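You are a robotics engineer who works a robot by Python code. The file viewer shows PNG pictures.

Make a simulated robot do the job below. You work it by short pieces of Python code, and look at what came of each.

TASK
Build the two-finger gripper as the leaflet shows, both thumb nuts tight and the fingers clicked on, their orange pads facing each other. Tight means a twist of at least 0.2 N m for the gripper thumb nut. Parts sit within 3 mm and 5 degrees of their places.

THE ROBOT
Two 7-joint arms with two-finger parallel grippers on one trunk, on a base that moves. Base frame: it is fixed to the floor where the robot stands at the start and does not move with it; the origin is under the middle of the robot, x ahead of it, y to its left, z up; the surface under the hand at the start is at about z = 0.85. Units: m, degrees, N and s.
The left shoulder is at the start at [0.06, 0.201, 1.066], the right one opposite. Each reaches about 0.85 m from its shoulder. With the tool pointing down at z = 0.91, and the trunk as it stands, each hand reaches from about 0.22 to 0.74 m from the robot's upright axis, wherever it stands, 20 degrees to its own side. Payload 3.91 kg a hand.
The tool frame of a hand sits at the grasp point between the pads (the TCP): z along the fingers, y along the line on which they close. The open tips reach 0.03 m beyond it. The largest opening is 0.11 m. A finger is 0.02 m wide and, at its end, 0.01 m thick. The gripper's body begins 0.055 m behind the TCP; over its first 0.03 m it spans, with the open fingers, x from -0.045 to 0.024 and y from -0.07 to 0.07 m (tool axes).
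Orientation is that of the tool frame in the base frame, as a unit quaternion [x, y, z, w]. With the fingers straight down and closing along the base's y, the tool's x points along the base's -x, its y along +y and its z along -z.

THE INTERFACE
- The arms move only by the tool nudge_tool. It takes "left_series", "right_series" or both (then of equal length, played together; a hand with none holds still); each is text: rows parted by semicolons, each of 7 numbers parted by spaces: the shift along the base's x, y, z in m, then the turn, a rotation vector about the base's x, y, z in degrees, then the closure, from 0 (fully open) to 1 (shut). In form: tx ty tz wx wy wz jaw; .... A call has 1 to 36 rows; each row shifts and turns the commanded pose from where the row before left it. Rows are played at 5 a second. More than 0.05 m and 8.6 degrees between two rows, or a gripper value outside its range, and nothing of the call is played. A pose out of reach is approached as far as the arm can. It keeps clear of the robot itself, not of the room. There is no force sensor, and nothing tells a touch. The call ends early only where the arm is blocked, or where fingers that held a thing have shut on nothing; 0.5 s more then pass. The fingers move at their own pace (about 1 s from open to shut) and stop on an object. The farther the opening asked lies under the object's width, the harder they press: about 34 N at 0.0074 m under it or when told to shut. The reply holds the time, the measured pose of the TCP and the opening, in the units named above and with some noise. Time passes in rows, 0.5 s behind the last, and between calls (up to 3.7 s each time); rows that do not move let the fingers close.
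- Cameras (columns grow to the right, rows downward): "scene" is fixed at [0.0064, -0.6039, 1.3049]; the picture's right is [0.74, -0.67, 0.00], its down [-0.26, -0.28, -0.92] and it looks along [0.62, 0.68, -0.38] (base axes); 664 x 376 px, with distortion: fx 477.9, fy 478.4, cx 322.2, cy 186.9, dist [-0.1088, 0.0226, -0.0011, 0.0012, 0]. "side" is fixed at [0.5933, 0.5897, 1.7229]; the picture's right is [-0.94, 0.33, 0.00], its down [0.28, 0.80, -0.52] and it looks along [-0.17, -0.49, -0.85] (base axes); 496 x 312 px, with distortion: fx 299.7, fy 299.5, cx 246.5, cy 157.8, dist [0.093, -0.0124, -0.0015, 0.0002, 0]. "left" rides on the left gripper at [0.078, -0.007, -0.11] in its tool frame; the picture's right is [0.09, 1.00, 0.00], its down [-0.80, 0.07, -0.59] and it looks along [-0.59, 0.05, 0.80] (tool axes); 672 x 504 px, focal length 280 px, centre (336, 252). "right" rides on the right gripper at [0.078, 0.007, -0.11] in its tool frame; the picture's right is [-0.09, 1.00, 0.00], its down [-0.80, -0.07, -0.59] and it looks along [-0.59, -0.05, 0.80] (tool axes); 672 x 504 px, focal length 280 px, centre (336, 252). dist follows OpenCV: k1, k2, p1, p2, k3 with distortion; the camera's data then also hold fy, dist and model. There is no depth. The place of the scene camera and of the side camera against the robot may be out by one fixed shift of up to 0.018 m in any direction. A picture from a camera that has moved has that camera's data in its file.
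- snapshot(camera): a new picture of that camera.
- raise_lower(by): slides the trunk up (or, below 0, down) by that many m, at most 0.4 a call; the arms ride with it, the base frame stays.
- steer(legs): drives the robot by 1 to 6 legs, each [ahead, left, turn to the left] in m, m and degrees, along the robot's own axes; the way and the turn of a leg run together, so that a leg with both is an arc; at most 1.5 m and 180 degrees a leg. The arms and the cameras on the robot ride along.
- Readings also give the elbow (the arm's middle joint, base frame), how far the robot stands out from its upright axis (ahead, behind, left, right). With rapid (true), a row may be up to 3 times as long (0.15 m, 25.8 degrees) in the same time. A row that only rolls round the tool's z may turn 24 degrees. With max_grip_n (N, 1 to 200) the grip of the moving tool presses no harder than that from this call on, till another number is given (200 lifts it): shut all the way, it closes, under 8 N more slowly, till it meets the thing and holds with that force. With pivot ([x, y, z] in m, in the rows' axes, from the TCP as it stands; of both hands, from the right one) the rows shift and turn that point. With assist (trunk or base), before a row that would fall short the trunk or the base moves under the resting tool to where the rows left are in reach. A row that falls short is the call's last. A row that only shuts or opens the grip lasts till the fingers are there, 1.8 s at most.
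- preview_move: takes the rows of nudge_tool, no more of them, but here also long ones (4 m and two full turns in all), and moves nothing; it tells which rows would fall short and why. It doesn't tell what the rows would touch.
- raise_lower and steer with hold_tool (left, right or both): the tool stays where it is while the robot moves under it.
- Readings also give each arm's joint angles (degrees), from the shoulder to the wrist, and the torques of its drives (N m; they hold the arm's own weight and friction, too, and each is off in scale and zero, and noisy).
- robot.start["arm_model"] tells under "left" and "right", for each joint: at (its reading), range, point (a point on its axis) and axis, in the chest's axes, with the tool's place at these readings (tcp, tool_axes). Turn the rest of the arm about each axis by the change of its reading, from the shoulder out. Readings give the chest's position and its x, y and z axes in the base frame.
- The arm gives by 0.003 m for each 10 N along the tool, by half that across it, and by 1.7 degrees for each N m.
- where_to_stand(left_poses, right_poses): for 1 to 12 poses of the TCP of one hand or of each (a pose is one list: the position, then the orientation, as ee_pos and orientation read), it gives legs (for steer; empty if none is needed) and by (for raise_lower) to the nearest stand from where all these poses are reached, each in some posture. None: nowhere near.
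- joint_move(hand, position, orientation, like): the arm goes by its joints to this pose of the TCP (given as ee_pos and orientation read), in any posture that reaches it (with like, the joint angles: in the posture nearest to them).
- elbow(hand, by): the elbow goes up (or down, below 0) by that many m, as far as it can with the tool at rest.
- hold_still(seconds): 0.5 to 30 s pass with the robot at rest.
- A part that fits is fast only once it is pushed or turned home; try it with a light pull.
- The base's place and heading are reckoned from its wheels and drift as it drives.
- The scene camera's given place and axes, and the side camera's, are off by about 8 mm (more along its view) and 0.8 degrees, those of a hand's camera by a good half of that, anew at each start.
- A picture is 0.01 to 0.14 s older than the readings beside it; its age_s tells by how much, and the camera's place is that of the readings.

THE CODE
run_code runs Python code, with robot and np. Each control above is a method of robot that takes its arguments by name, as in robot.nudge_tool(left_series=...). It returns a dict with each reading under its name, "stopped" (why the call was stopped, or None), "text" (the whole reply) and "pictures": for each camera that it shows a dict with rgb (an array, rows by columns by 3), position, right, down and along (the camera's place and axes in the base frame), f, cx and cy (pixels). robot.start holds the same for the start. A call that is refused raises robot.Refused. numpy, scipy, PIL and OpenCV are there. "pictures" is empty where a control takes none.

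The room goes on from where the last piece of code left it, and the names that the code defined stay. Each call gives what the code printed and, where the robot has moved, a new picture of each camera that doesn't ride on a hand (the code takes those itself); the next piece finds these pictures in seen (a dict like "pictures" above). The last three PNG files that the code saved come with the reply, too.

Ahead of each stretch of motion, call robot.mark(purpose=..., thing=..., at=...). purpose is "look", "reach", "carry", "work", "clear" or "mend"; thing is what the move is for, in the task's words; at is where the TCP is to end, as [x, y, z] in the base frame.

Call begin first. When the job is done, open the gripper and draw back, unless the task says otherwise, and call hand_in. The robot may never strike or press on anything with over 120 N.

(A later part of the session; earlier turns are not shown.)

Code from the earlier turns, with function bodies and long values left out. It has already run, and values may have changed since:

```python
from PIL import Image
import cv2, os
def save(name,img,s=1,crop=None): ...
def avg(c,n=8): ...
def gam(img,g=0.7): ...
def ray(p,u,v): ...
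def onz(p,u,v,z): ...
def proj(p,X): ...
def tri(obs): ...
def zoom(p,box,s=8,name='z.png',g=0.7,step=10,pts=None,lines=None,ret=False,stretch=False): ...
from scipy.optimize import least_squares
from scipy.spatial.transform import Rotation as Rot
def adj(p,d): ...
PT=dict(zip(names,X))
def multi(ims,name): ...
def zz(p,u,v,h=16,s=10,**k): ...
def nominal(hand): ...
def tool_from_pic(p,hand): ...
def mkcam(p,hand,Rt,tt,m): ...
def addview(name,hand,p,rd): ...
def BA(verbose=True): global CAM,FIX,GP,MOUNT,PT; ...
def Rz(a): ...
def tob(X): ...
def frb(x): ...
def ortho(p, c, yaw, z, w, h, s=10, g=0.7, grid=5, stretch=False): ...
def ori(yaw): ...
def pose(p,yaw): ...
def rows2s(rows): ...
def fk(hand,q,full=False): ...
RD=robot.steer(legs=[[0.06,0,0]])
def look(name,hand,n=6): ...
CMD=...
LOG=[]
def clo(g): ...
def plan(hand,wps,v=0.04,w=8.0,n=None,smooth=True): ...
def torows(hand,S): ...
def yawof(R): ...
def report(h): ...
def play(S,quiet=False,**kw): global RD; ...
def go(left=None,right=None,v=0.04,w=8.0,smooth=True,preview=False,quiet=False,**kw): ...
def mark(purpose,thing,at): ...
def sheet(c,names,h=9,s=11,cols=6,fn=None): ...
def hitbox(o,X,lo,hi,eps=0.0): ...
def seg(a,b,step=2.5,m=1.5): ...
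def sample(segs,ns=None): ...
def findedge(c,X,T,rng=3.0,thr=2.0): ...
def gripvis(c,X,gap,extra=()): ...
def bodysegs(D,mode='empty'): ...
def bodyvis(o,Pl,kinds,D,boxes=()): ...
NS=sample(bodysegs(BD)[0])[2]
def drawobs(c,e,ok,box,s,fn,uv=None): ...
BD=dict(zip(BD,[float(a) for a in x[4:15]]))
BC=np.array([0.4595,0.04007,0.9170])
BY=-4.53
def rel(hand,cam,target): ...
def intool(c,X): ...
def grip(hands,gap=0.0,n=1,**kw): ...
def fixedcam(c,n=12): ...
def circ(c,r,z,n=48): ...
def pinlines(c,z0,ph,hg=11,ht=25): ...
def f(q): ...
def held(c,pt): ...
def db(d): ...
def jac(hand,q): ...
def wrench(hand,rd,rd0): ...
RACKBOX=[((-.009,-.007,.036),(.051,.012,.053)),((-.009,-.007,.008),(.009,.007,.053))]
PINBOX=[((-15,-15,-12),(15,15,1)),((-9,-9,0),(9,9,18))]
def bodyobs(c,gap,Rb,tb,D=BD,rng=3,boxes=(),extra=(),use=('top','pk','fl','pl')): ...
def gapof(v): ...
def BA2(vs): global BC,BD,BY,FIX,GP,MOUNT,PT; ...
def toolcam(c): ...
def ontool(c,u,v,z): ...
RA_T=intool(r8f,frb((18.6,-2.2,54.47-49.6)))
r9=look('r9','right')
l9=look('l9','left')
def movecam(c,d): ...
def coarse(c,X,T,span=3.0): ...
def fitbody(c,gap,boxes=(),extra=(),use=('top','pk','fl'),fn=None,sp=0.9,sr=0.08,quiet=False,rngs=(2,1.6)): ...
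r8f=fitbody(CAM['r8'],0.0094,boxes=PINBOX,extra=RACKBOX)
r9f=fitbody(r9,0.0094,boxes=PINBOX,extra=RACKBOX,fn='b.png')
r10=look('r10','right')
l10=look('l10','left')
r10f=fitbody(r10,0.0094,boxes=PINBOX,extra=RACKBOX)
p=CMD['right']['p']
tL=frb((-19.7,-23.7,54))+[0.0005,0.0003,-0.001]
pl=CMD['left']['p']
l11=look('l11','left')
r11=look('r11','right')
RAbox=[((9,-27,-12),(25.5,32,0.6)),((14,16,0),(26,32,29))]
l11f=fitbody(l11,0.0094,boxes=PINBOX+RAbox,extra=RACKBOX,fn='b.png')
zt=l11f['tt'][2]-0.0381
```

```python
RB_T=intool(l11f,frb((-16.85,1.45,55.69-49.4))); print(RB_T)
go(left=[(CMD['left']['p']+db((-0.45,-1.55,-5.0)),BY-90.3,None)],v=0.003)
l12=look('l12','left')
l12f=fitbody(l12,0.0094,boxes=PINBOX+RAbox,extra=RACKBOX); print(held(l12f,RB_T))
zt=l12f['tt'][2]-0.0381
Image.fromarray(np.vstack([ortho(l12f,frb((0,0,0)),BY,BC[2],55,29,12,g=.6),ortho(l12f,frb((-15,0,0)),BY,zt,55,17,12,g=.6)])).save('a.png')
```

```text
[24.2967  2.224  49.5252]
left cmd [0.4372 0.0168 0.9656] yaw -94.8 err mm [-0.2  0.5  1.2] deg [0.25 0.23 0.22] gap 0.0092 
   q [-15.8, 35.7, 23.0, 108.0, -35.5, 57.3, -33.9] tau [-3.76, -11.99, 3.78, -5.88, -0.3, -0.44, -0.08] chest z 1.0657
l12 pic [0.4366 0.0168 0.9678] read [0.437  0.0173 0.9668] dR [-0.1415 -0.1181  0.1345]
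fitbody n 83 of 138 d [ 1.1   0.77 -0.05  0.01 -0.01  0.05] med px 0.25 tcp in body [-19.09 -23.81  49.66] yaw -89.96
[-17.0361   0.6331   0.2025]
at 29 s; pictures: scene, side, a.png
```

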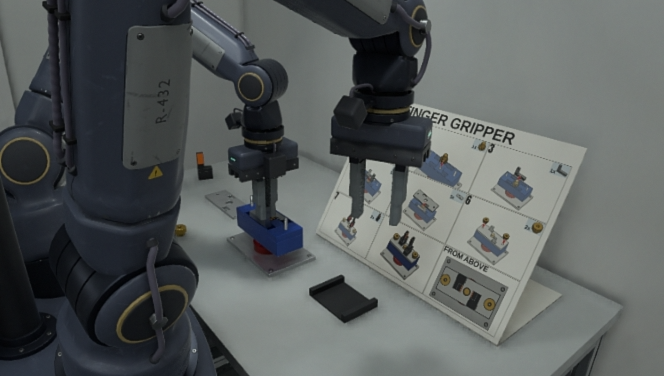

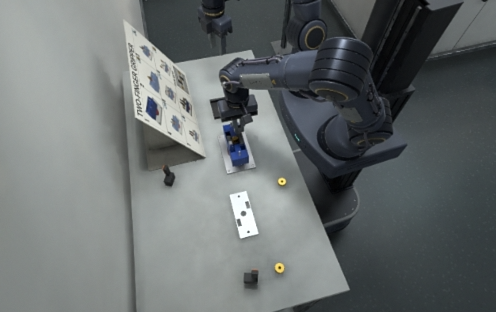

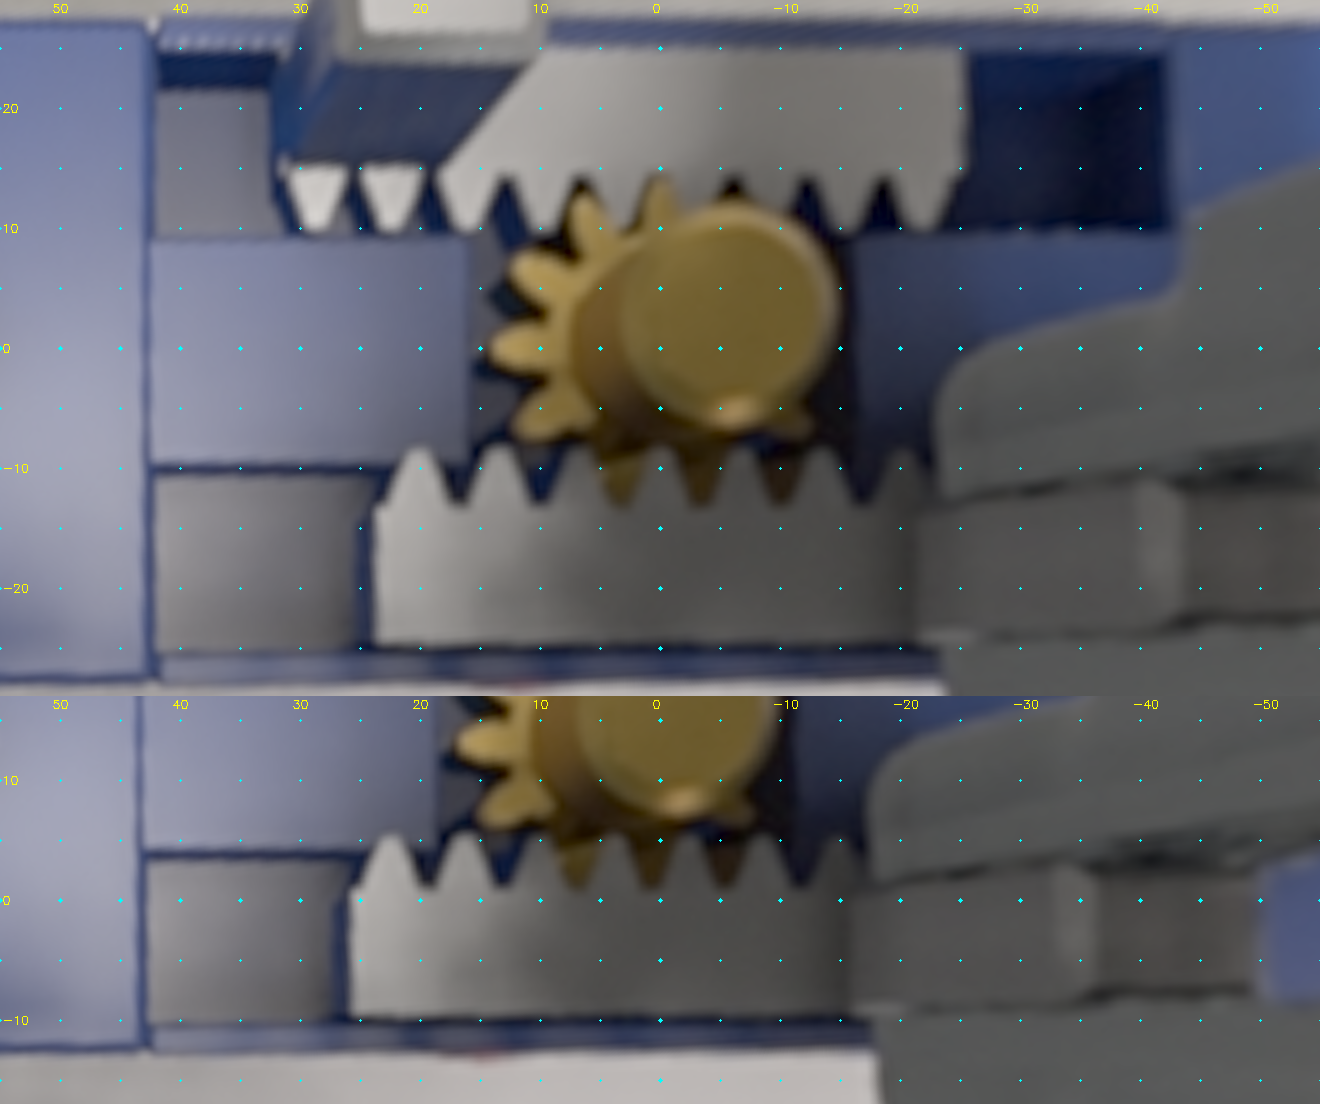

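```python
ref=LOG[-2]['rd']; print('force',wrench('left',LOG[-1]['rd'],ref))
mark('carry','second rack into the near channel',frb((-19.5,-24,38.5)))
p=CMD['left']['p']
go(left=[(p+db((0,0,-12.6)),None,None)],v=0.002)
print('force',wrench('left',LOG[-1]['rd'],ref))
l13=look('l13','left')
l13f=fitbody(l13,0.0094,boxes=PINBOX+RAbox,extra=RACKBOX); print(held(l13f,RB_T))
Image.fromarray(ortho(l13f,frb((0,0,0)),BY,BC[2],55,31,12,g=.6)).save('a.png')
```

```text
force [-2.01  0.7  -0.49  0.11  0.1   0.1 ]
left cmd [0.4372 0.0168 0.953 ] yaw -94.8 err mm [ 0.3 -0.8  3.3] deg [-0.01 -0.16  0.22] gap 0.0092 
   q [-15.9, 36.6, 22.3, 108.8, -36.5, 55.4, -33.2] tau [-3.1, -9.26, 2.29, -3.77, -0.22, -0.31, -0.05] chest z 1.0659
force [-1.27  0.16  8.12  0.13  0.13  0.07]
l13 pic [0.4352 0.016  0.9569] read [0.4375 0.016  0.9563] dR [-0.0559  0.0701 -0.099 ]
fitbody n 83 of 134 d [ 1.44  1.51  0.74 -0.   -0.    0.03] med px 0.27 tcp in body [-19.18 -24.15  39.73] yaw -90.10
[-16.8063   0.1193  -9.8056]
at 31 s; pictures: scene, side, a.png
```

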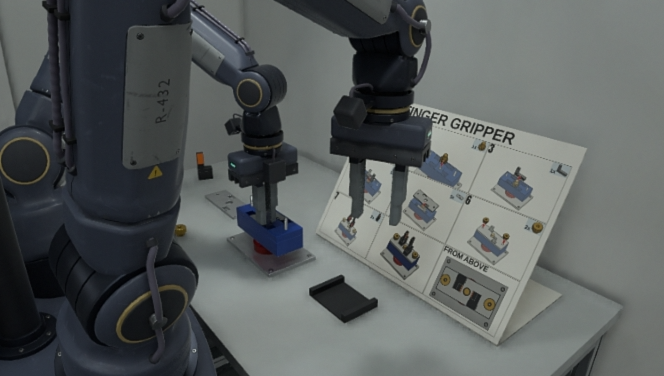

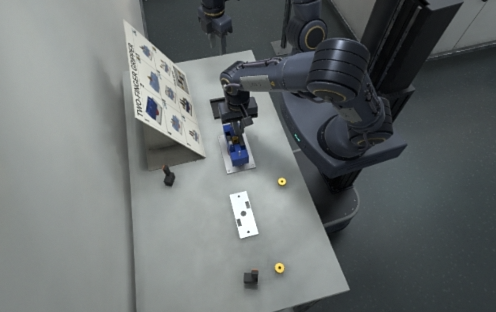

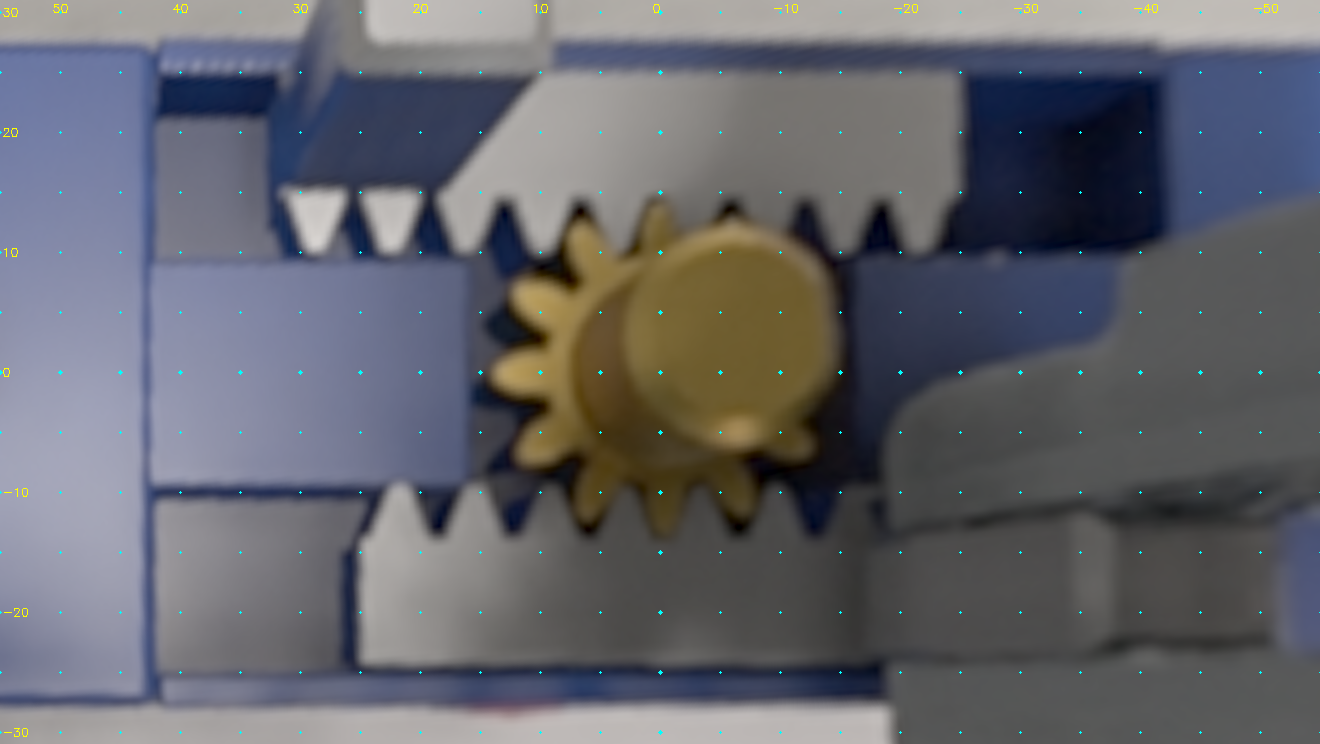

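```python
mark('clear','second rack',frb((-19.5,-24,85)))
p=CMD['left']['p']
play({'left':[[p+[0,0,0.0015],CMD['left']['R'],clo(0.019)]]*3},quiet=True)
mark('reach','cover plate',(0.5081,0.2635,0.880))
go(left=[(p+[0,0,0.04],None,0.019),(p+[0.01,0.04,0.05],None,0.04),((0.505,0.245,0.96),BY-90,0.075),((0.5085,0.2640,0.925),BY-90,0.075),((0.5085,0.2640,0.899),BY-90,0.075)])
l14=look('l14','left'); r14=look('r14','right')
zoom(l14,(150,0,520,330),3,'a.png',step=0)
RBbox=[((-25.5,-32,-12),(-9,27,0.6)),((-26,-32,0),(-14,-16,29))]
r14f=fitbody(r14,0.039,boxes=PINBOX+RAbox+RBbox)
def boxl(lo,hi):
    (a,b,c),(d,e,f)=lo,hi
    return [np.array([(a,b,z),(d,b,z),(d,e,z),(a,e,z),(a,b,z)]) for z in(c,f)]+[np.array([(x,y,c),(x,y,f)]) for x in(a,d) for y in(b,e)]
Ls=[frb(l) for l in boxl((15,17.2,0),(25,31.2,27))+boxl((-24.4,-31.2,0),(-14.4,-17.2,27))]
s14=fixedcam('scene')
Image.fromarray(np.vstack([np.hstack([zoom(r14f,(510,225,610,290),8,ret=True,step=0,lines=l,g=.6),zoom(s14,(245,190,295,230.63),12.8,ret=True,step=0,lines=l,g=.6)]) for l in(Ls,None)])).save('b.png')
```

```text
left cmd [0.5085 0.264  0.899 ] yaw -94.5 err mm [-0.1  0.3  0.9] deg [-0.24  0.09  0.08] gap 0.076 
   q [18.4, 32.7, 15.1, 104.9, -38.8, 48.4, -72.5] tau [-4.11, -13.23, 3.09, -3.84, -0.02, -0.1, 0.08] chest z 1.066
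l14 pic [0.5085 0.2663 0.9006] read [0.5084 0.2643 0.8999] dR [0.0617 0.0572 0.0825]
r14 pic [ 0.4194 -0.2522  1.0717] read [ 0.4184 -0.2523  1.0705] dR [-0.0982 -0.0529  0.0738]
fitbody n 43 of 53 d [-0.15 -0.93  0.22 -0.   -0.    0.03] med px 0.18 tcp in body [ -16.71 -295.47  153.69] yaw 28.37
at 34 s; pictures: scene, side, a.png, b.png
```

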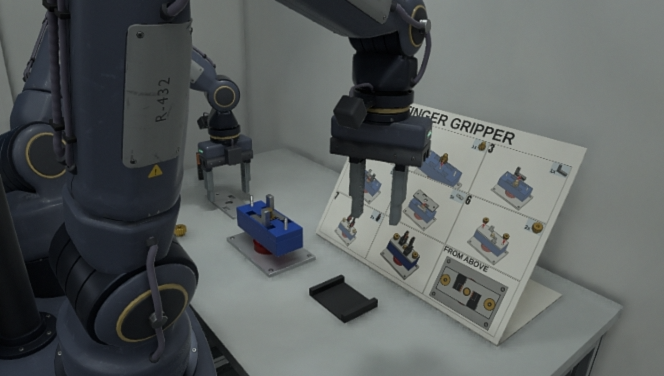

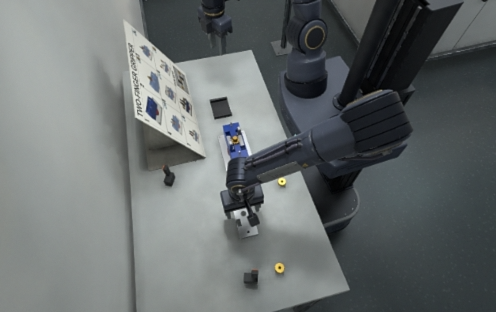

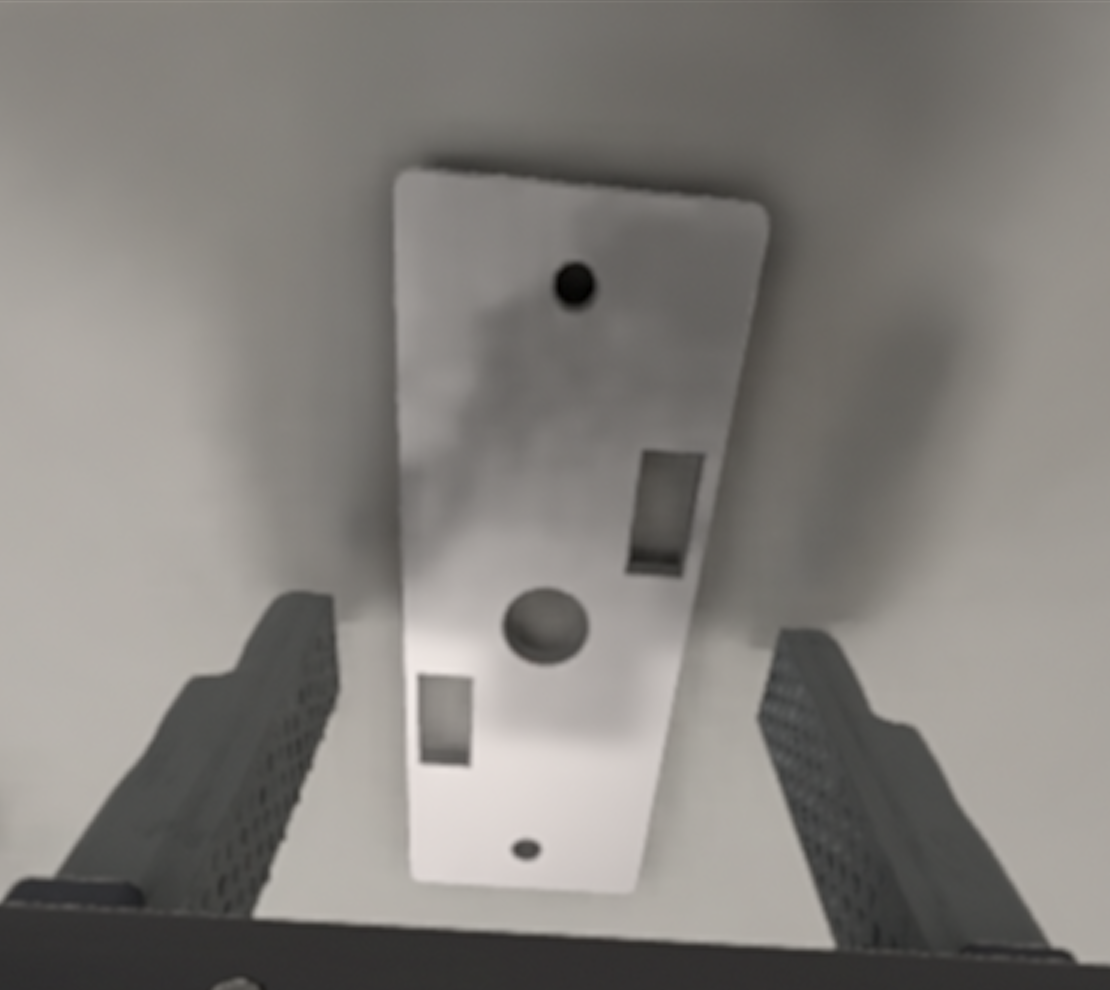

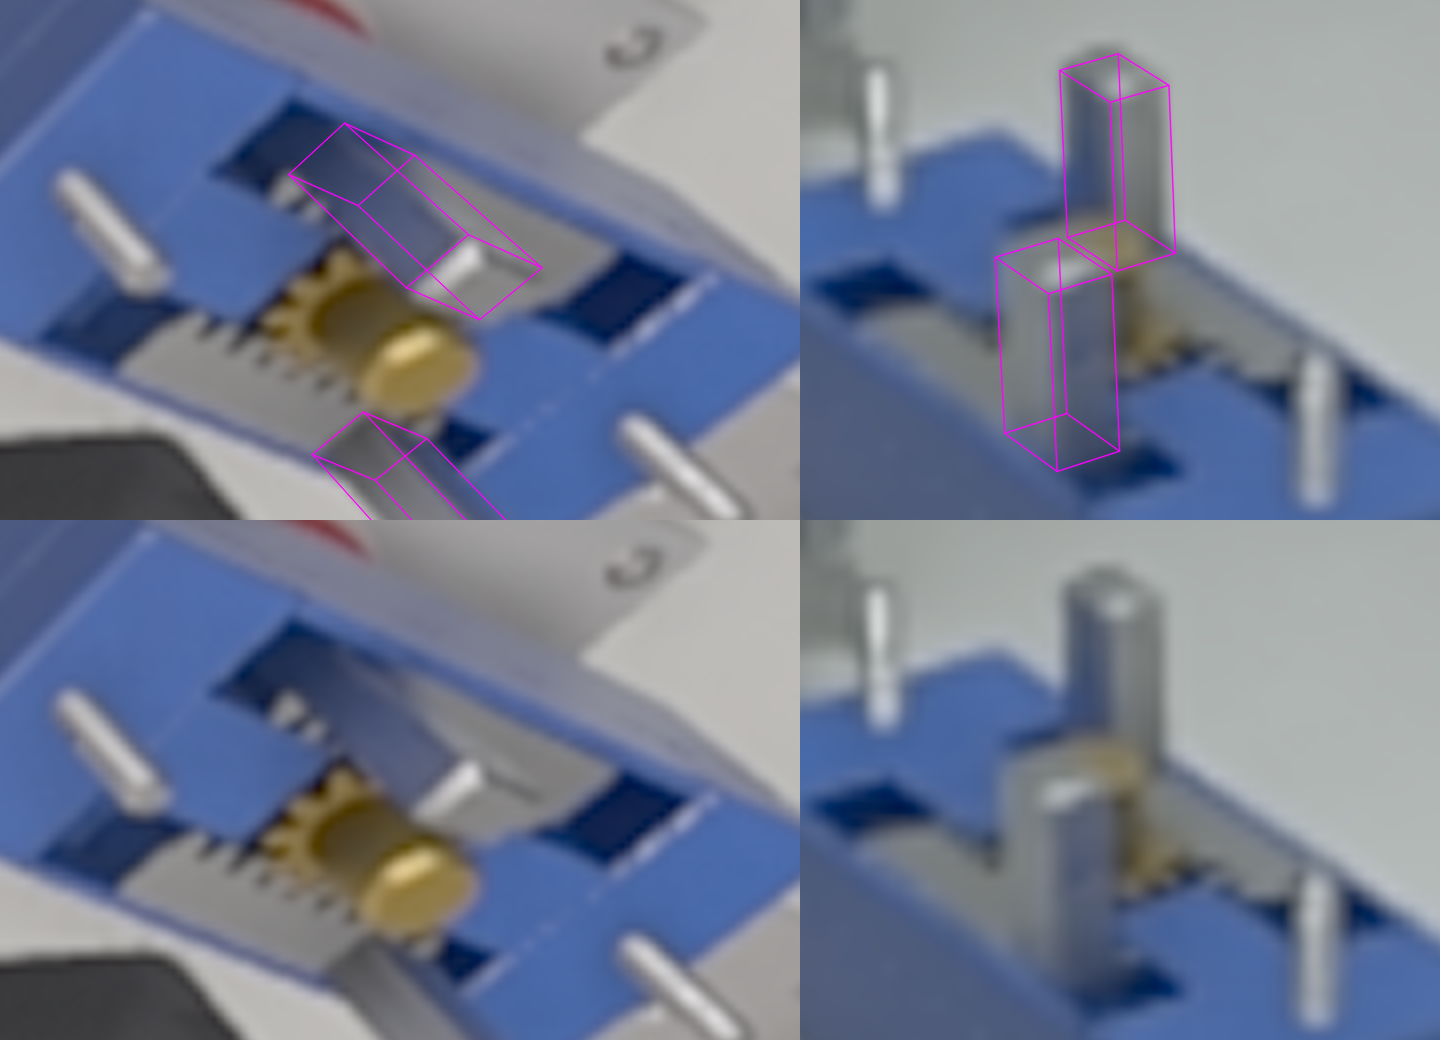

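```python
CD=dict(w=27.5,l=71.4,hy=58.75,hr=3.5,cr=8.3,s1=14.2,s2=25.3,t1=12.8,t2=35.4)
def covermodel(D):
    w,l,hy,hr,cr,s1,s2,t1,t2=[D[k] for k in CD]; Pn=[];Tn=[]
    def line(a,b,n):
        a=np.array(a);b=np.array(b);t=np.linspace(0.12,0.88,n)[:,None] if n<10 else np.linspace(0.06,0.94,n)[:,None]
        Pn.append(np.c_[a+t*(b-a),np.zeros(n)]); Tn.append(np.tile(np.r_[(b-a)/np.linalg.norm(b-a),0],(n,1)))
    for s in(1,-1):
        line((s*w,-l),(s*w,l),30); line((-w,s*l),(w,s*l),12)
        line((s*s1,s*t1),(s*s1,s*t2),7);line((s*s2,s*t1),(s*s2,s*t2),7);line((s*s1,s*t1),(s*s2,s*t1),4);line((s*s1,s*t2),(s*s2,s*t2),4)
    for y,r,n in((hy,hr,12),(-hy,hr,12),(0,cr,20)):
        a=np.arange(n)*2*np.pi/n; Pn.append(np.c_[r*np.cos(a),y+r*np.sin(a),0*a]); Tn.append(np.c_[-np.sin(a),np.cos(a),0*a])
    return np.vstack(Pn),np.vstack(Tn)
def fitcover(c,gap,R,t,free=False,sp=1.5,sr=(0.1,0.1,1),fn=None,boxes=(),extra=(),span=3):
    """pose (R,t) of the cover's top in the frame of camera dict c"""
    Pl,Tl=covermodel(CD); X=Pl@R.T/1000+t; v=gripvis(c,X,gap,extra)
    for lo,hi in boxes: v&=~hitbox((c['position']-t)@R*1000,Pl,lo,hi)
    x=np.r_[-coarse(c,X[v],Tl[v]@R.T,span),0,0,0,np.zeros(9)]
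    def mk(x):
        Pl=covermodel(dict(zip(CD,np.array(list(CD.values()))+x[6:])))[0]; Q=Rot.from_rotvec(np.radians(x[3:6])).as_matrix()@R
        return Pl@Q.T/1000+t+x[:3]/1000,Q
    sd=np.array([1,1,0.01,1,1,1,1,1,1])*(1 if free else 0.01)
    for rng in(2.2,1.6):
        e,n,ok=findedge(c,mk(x)[0],Tl@R.T,rng); ok&=v
        s=least_squares(lambda x:np.r_[((proj(c,mk(x)[0])-e)*n).sum(1)[ok]/0.6,x[:3]/sp,x[3:6]/sr,x[6:]/sd],x,loss='soft_l1',f_scale=0.7); x=s.x
    print('cover n',ok.sum(),'d',np.round(x[:6],2),'med px %.2f'%(np.median(np.abs(s.fun[:-15]))*.6))
    if free: print(dict(zip(CD,np.round(np.array(list(CD.values()))+x[6:],2).tolist())))
    if fn:
        uv=proj(c,mk(x)[0]); lo=np.maximum(uv[ok].min(0)-15,0).astype(int); hi=np.minimum(uv[ok].max(0)+15,(672,504)).astype(int)
        drawobs(c,e,ok,np.r_[lo,hi],int(min(1400/(hi-lo)[0],1000/(hi-lo)[1])),fn,uv)
    return mk(x)[1],t+x[:3]/1000,x[6:]
Rc,tc,dd=fitcover(l14,0.076,Rz(BY),PT['c_hc'],free=True,fn='a.png')
print(tc,intool(l14,tc),Rot.from_matrix(Rc).as_euler('zyx',degrees=True),yawof(Rot.from_matrix(l14['Rt'])))
zoom(l14,(350,140,395,200),14,'b.png',step=5)
```

```text
cover n 172 d [-1.67 -0.48  0.63  0.02 -0.   -0.17] med px 0.13
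{'w': 27.63, 'l': 71.7, 'hy': 58.75, 'hr': 3.3, 'cr': 8.42, 's1': 13.77, 's2': 24.9, 't1': 12.57, 't2': 35.52}
[0.5064 0.2631 0.8538] [-2.1877 -1.7408 46.4458] [-4.7164 -0.0042  0.0182] -94.41664446331764
at 34 s; pictures: a.png, b.png
```

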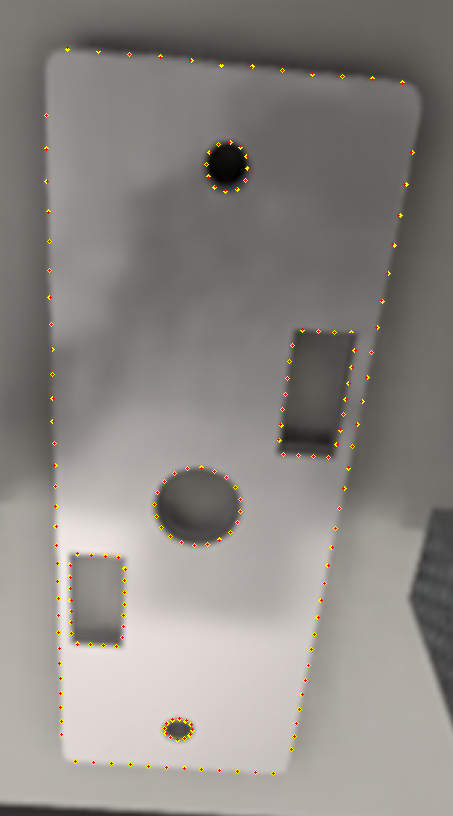

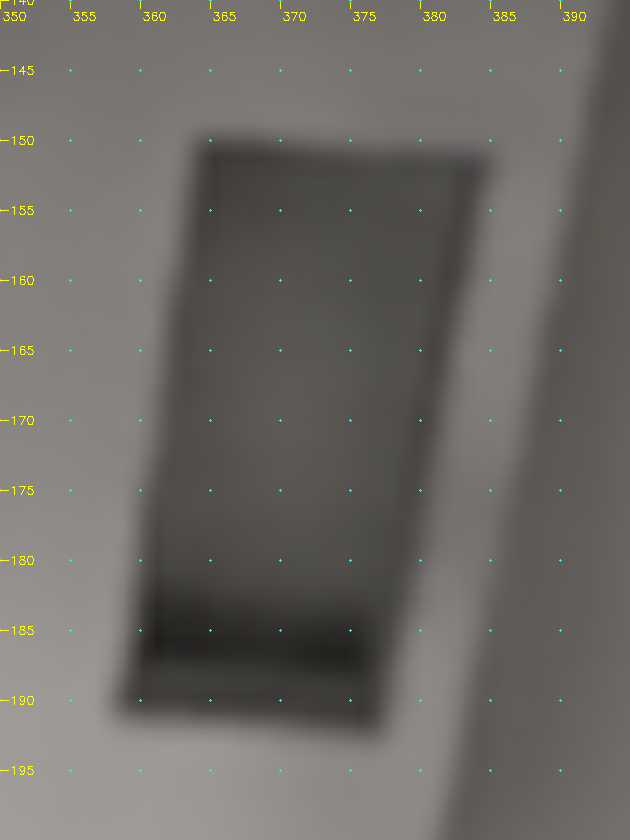

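```python
CD=dict(zip(CD,(np.array(list(CD.values()))+dd).tolist()))
ref=LOG[-1]['rd']
go(left=[(rel('left',l14,tc+[0,0,0.0266]),BY-90.25,0.066)],v=0.006)
print('force',wrench('left',LOG[-1]['rd'],ref))
l15=look('l15','left')
Rc2,tc2,_=fitcover(l15,0.066,Rc,tc); print(intool(l15,tc2),np.degrees(Rot.from_matrix(l15['Rt'].T@Rc2@ori(-90).as_matrix()).as_rotvec()))
zoom(l15,(200,20,470,330),3,'a.png',step=0)
```

```text
left cmd [0.5065 0.2618 0.8792] yaw -94.8 err mm [ 0.  -0.1  1.2] deg [ 0.16 -0.01  0.17] gap 0.0672 
   q [17.8, 35.0, 13.6, 106.0, -41.0, 45.1, -70.5] tau [-4.76, -12.57, 2.97, -2.97, 0.1, -0.02, 0.04] chest z 1.066
force [ 1.12  1.13  1.37 -0.08  0.06  0.04]
l15 pic [0.507  0.2626 0.8798] read [0.5065 0.2617 0.8804] dR [-0.1516  0.0519  0.0306]
cover n 144 d [ 1.04  0.2   0.27  0.05 -0.02  0.01] med px 0.16
[ 1.1234  0.66   25.9851] [-0.0497 -0.0149  0.106 ]
at 36 s; pictures: scene, side, a.png
```

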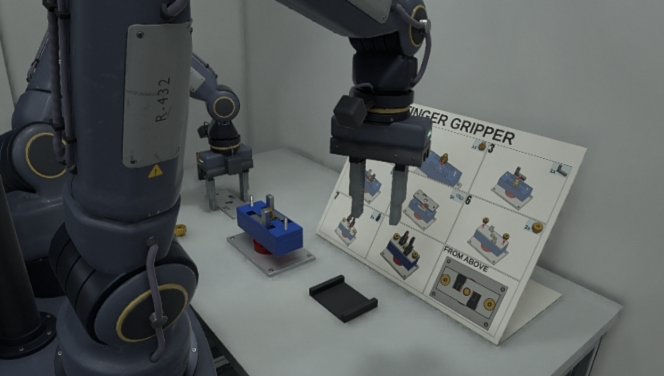

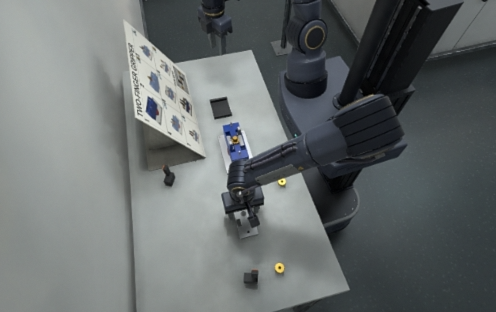

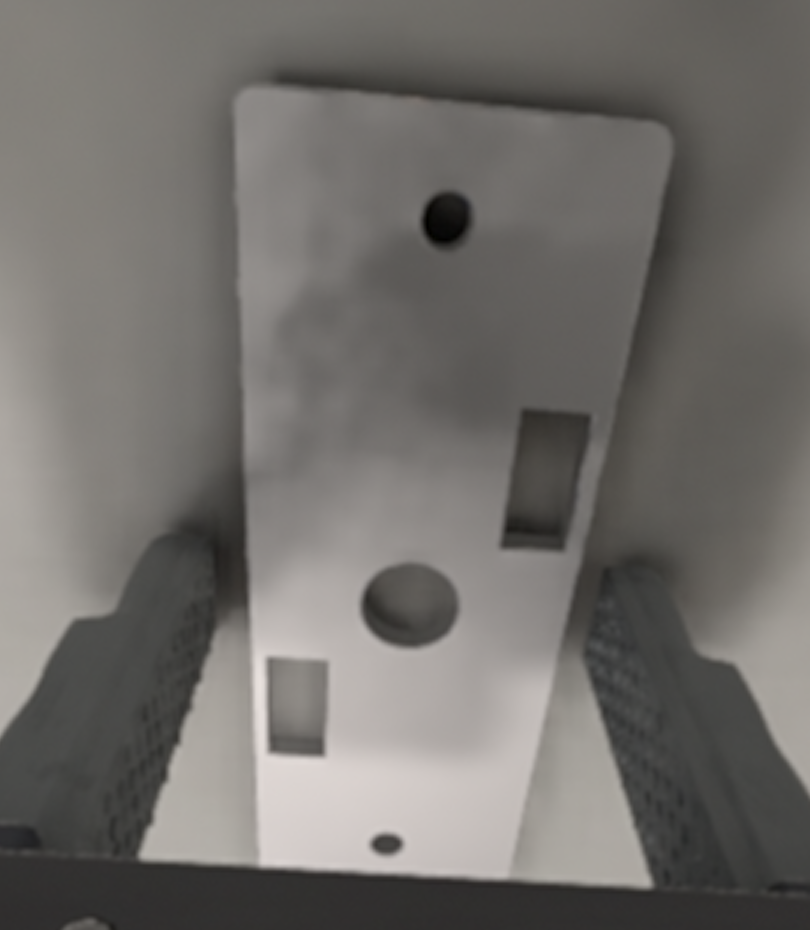

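```python
grip(['left'],0.0)
if 0.050<RD['left_finger_gap']<0.057:
    mark('carry','cover plate onto the body',frb((0,-1.1,30)))
    p=CMD['left']['p']; tC=frb((0,-1.1,61.5))+[0,0,-0.0012]
    go(left=[(p+[0,0,0.05],None,None),((0.497,0.215,0.985),None,None),((0.485,0.16,1.0),None,None),(tC+[0,0.005,0.02],BY-90.2,None),(tC,BY-90.2,None)],v=0.03)
    l16=look('l16','left'); r16=look('r16','right')
    zoom(l16,(0,0,672,330),2,'a.png',step=0)
    zoom(r16,(450,170,672,320),6,'b.png',step=0)
```

```text
left cmd [0.5065 0.2618 0.8792] yaw -94.8 err mm [-0.7 -0.4  0.9] deg [0.33 0.15 0.17] gap 0.0551 
   q [17.7, 35.1, 13.6, 105.9, -41.0, 45.5, -70.4] tau [-4.42, -11.44, 2.53, -3.59, -0.16, -0.26, 0.13] chest z 1.066
left cmd [0.4587 0.039  0.9779] yaw -94.7 err mm [ 0.1 -1.8 -0.3] deg [0.1  0.4  0.12] gap 0.0551 
   q [-12.4, 34.5, 22.9, 105.3, -34.6, 59.7, -39.3] tau [-4.01, -11.4, 3.39, -4.96, -0.05, -0.08, 0.04] chest z 1.0662
l16 pic [0.4588 0.0373 0.9787] read [0.4588 0.0372 0.9776] dR [ 0.0325  0.0033 -0.0553]
r16 pic [ 0.4194 -0.2527  1.0715] read [ 0.4184 -0.2528  1.0704] dR [-0.0678 -0.0575  0.0744]
at 40 s; pictures: scene, side, a.png, b.png
```

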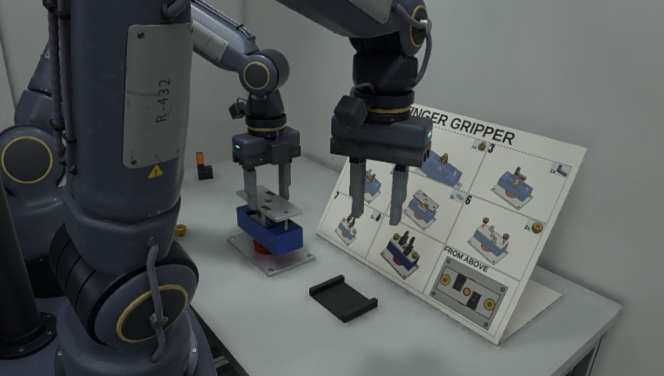

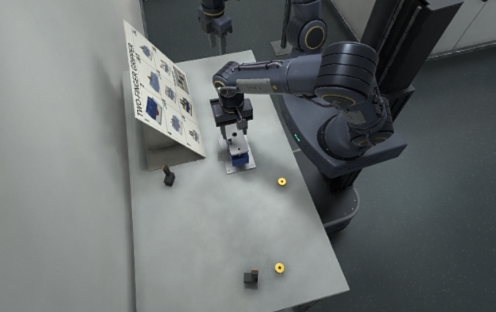

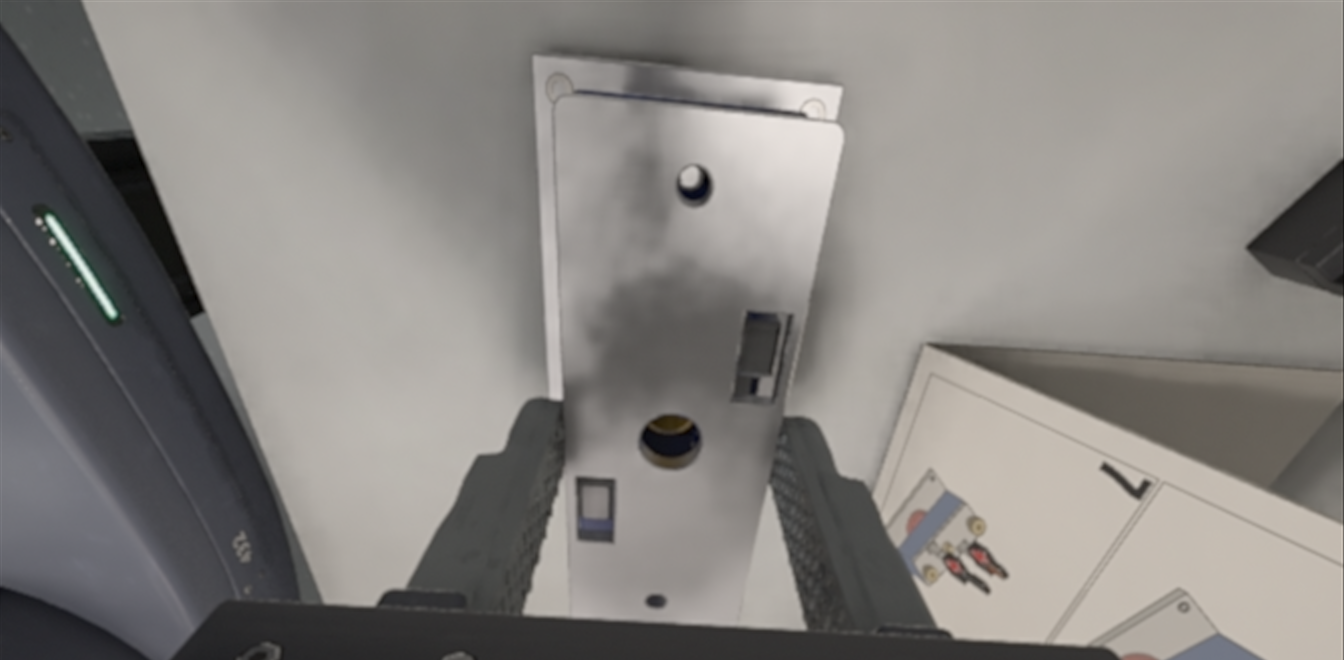

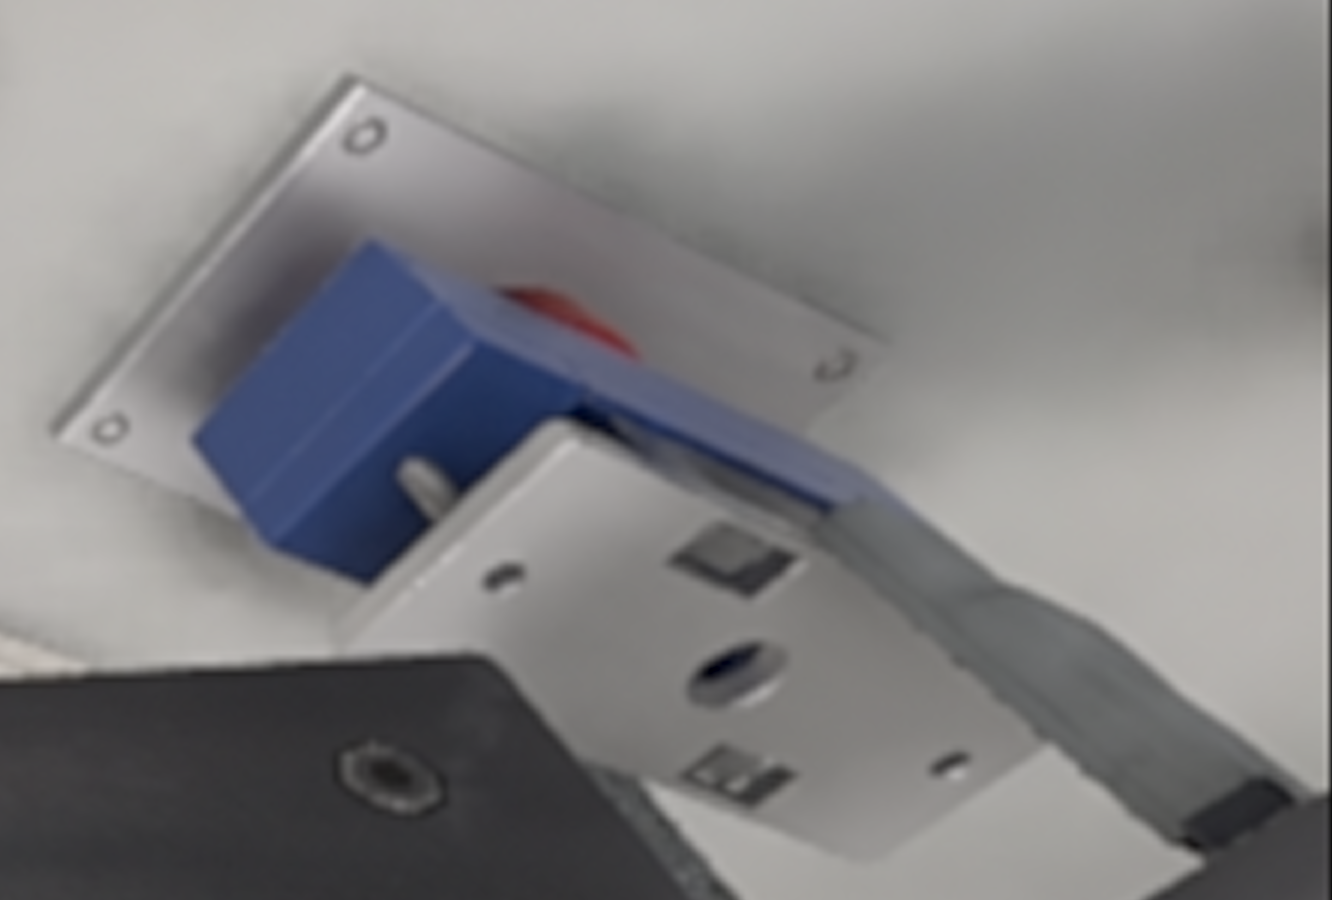

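```python
Rc,tc,_=fitcover(l16,0.055,Rz(BY),l16['tt']+l16['Rt']@np.array([1.1,0,26])/1000,sr=(0.7,0.7,1))
print('left:',intool(l16,tc),tob(tc),np.degrees(Rot.from_matrix(Rz(BY).T@Rc).as_rotvec()))
COV_R=l16['Rt'].T@Rc; COV_T=intool(l16,tc)
CB=[((-29,-73,28),(29,73,37)),((-48,-13,28),(-27,13,120))]
r16f=fitbody(r16,0.039,boxes=CB+RAbox+RBbox+PINBOX)
print(tob(r14f['tt']))
for c in (r16f,dict(r14f,f32=r16['f32'])):
    R2,t2,_=fitcover(c,0.039,Rc,tc,sr=(0.2,0.2,1),boxes=[((-48,-13,-5),(-27,13,120))],fn='c.png'); print('right:',tob(t2),np.degrees(Rot.from_matrix(Rz(BY).T@R2).as_rotvec()))
multi([zoom(l16,(258,20,298,60),11,ret=True,step=5),zoom(l16,(390,32,430,72),11,ret=True,step=5),zoom(l16,(327,72,367,112),11,ret=True,step=5)],'a.png')
```

```text
cover n 127 d [-0.1   0.14 -0.52  0.1   0.42 -0.24] med px 0.32
left: [ 1.227  -0.1041 26.5218] [-0.0892 -1.5579 34.0323] [ 0.0639  0.4262 -0.2423]
fitbody n 12 of 16 d [ 0.35 -0.2  -0.04 -0.01 -0.01 -0.01] med px 0.03 tcp in body [ -16.22 -295.22  153.29] yaw 28.33
[ -16.7123 -295.4657  153.6899]
cover n 44 d [ 0.86 -0.76 -0.16  0.05 -0.    0.25] med px 0.28
right: [ 0.8293 -2.2488 33.8686] [0.1093 0.4282 0.0095]
cover n 44 d [ 0.33 -0.61 -0.15  0.04 -0.    0.21] med px 0.27
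right: [ 0.2892 -2.137  33.8854] [ 0.1047  0.4248 -0.03  ]
at 40 s; pictures: c.png, a.png
```

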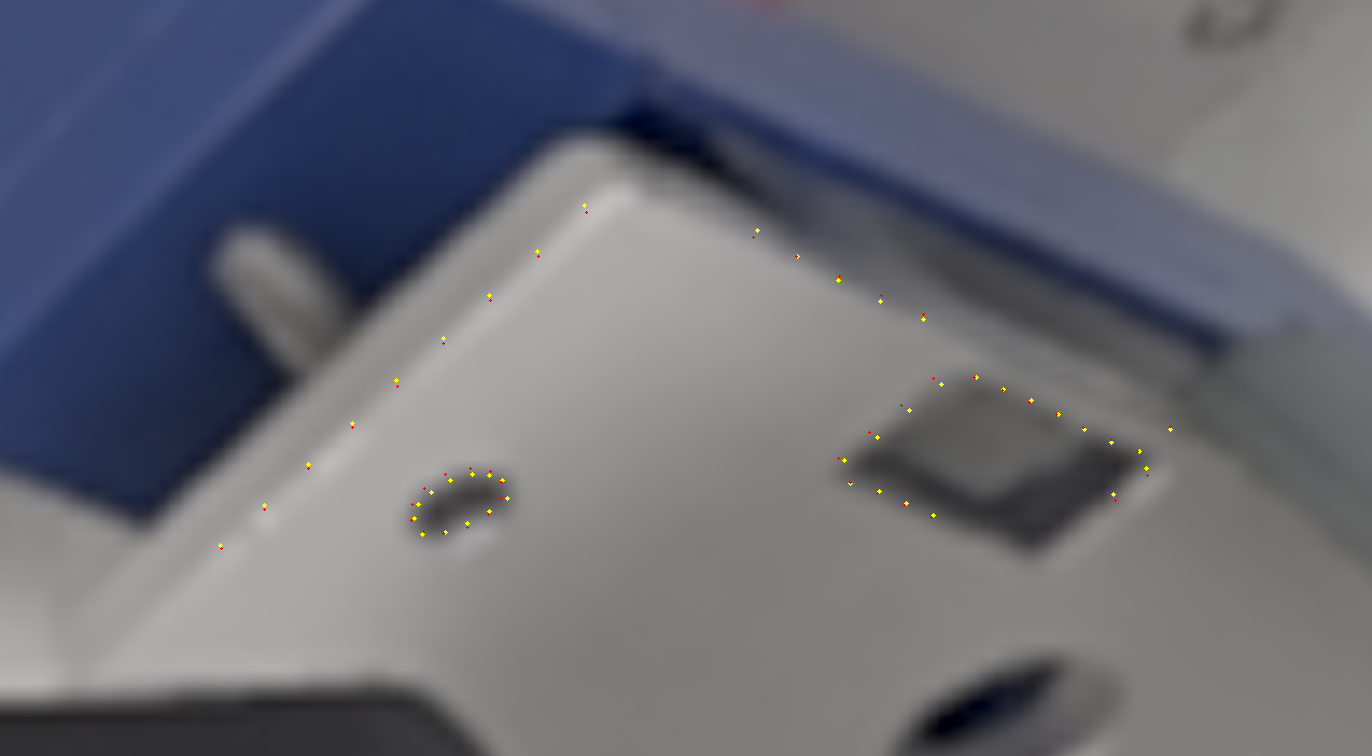

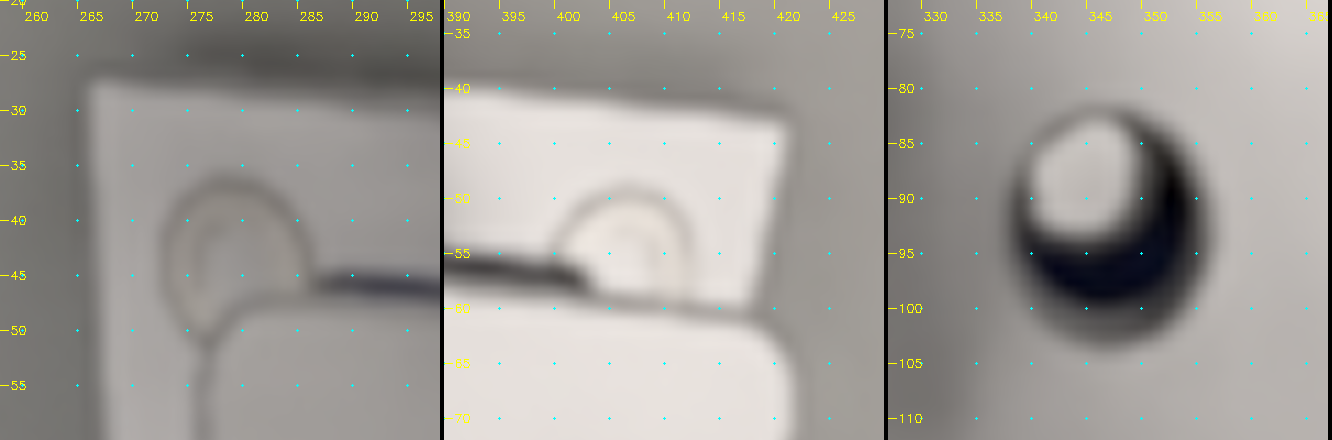

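```python
def pnp(c,pts,sp=0.9,sr=0.08):
    X=frb([p for p,_ in pts]); uv=np.array([u for _,u in pts])
    s=least_squares(lambda d:np.r_[((proj(movecam(c,d),X)-uv)/0.4).ravel(),d[:3]/sp,d[3:]/sr],np.zeros(6))
    print('pnp d',np.round(s.x,2),'res',np.round(s.fun[:-6]*.4,1)); return movecam(c,s.x)
l16f=pnp(l16,[((-49.4,79.5,-62.9),(266,27.2)),((49.4,79.5,-62.9),(421.5,43.0)),((-41,70.9,-61.9),(279.6,44)),((41,70.9,-61.9),(406.3,56.5)),((0,58.75,21.6),(344.9,87.7))])
def covpose(c): 
    R=c['Rt']@COV_R; t=c['tt']+c['Rt']@COV_T/1000
    print('cover',np.round(tob(t),2),np.round(np.degrees(Rot.from_matrix(Rz(BY).T@R).as_rotvec()),2),'holes',np.round(tob(t+R@[0,.05875,0]),2),np.round(tob(t-R@[0,.05875,0]),2))
covpose(l16f)
c=dict(r14f,f32=r16['f32'])
s16=fixedcam('scene')
Image.fromarray(np.vstack([ortho(l16f,BC,BY,BC[2]+0.034,78,32,8,g=.8),ortho(c,BC,BY,BC[2]+0.034,78,32,8,g=.8)])).save('a.png')
```

```text
pnp d [ 0.75  0.95 -0.05  0.02 -0.08 -0.01] res [ 0.2 -0.8  0.3 -0.8  0.4  0.8 -0.2  0.8 -0.5  0. ]
cover [ 0.62 -0.54 33.98] [ 0.09  0.35 -0.25] holes [ 0.88 58.21 34.07] [  0.36 -59.29  33.89]
at 40 s; pictures: a.png
```

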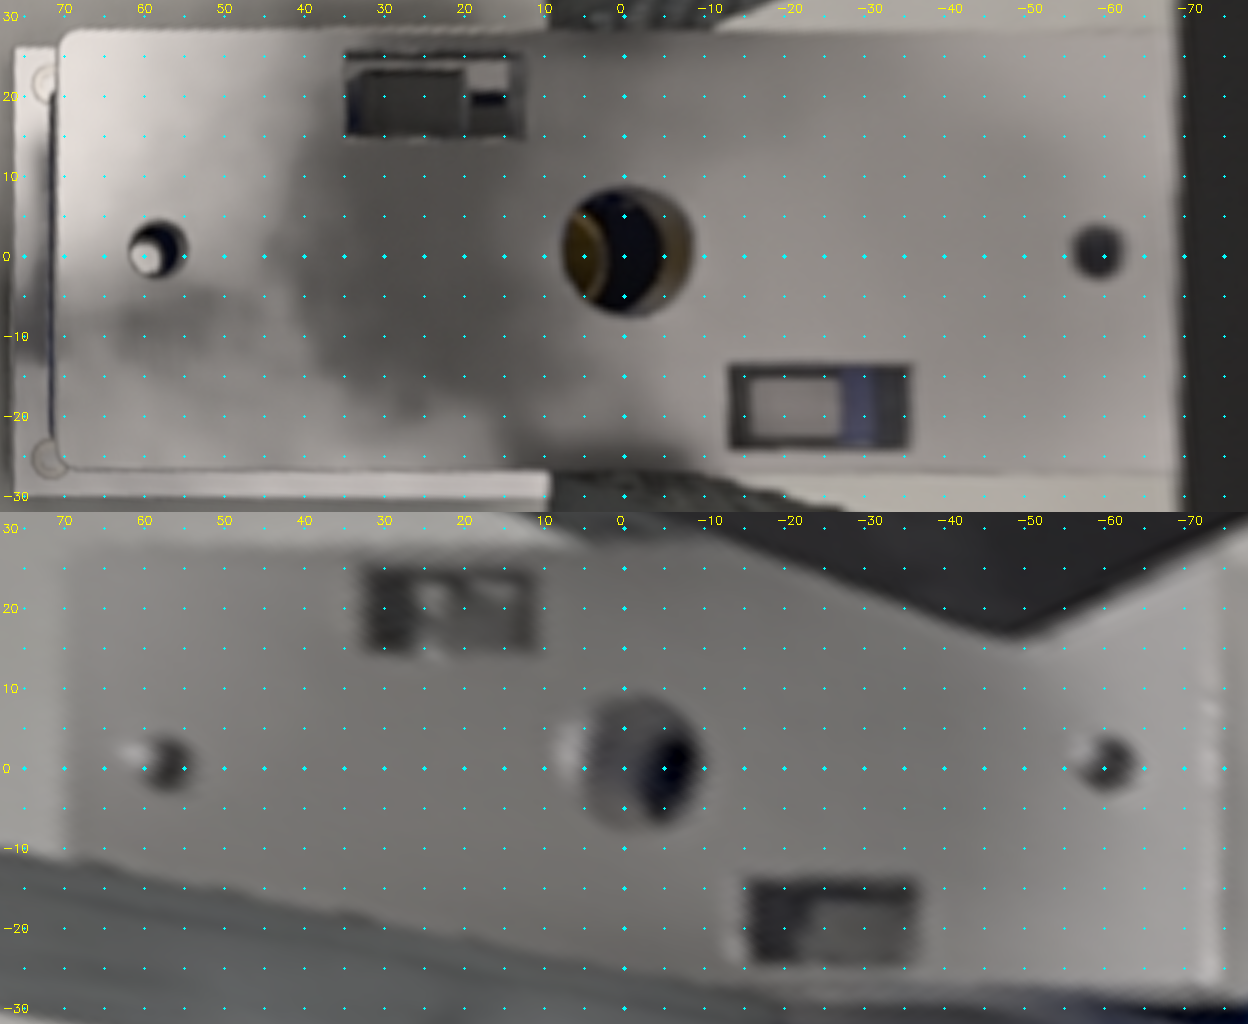

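```python
ref=LOG[-1]['rd']; p=CMD['left']['p']
go(left=[(p+db((-0.6,0.6,-0.5)),BY-90.05,None),(p+db((-0.6,0.6,-5.3)),None,None)],v=0.0015)
print('force',wrench('left',LOG[-1]['rd'],ref))
l17=look('l17','left'); r17=look('r17','right')
multi([zoom(l17,(256,20,296,60),11,ret=True,step=5),zoom(l17,(390,32,430,72),11,ret=True,step=5),zoom(l17,(327,72,367,112),11,ret=True,step=5)],'a.png')
c=dict(r14f,f32=r17['f32'])
Image.fromarray(np.vstack([ortho(l17,BC,BY,l17['tt'][2]-0.0265,78,32,8,g=.8),ortho(c,BC,BY,l17['tt'][2]-0.027,78,32,8,g=.8)])).save('b.png')
```

```text
left cmd [0.4582 0.0396 0.9726] yaw -94.6 err mm [-0.8 -0.   1.3] deg [ 0.17  0.32 -0.03] gap 0.0551 
   q [-12.1, 34.6, 22.6, 105.9, -35.0, 58.9, -39.3] tau [-3.93, -11.62, 3.43, -4.85, -0.01, -0.07, 0.03] chest z 1.0662
force [ 0.39 -0.33 -0.27  0.08  0.03  0.01]
l17 pic [0.4583 0.0403 0.9731] read [0.4574 0.0396 0.9739] dR [-0.0442 -0.0775  0.0668]
r17 pic [ 0.4195 -0.2527  1.0715] read [ 0.4185 -0.2528  1.0704] dR [-0.0664 -0.0488  0.0742]
at 41 s; pictures: scene, side, a.png, b.png
```

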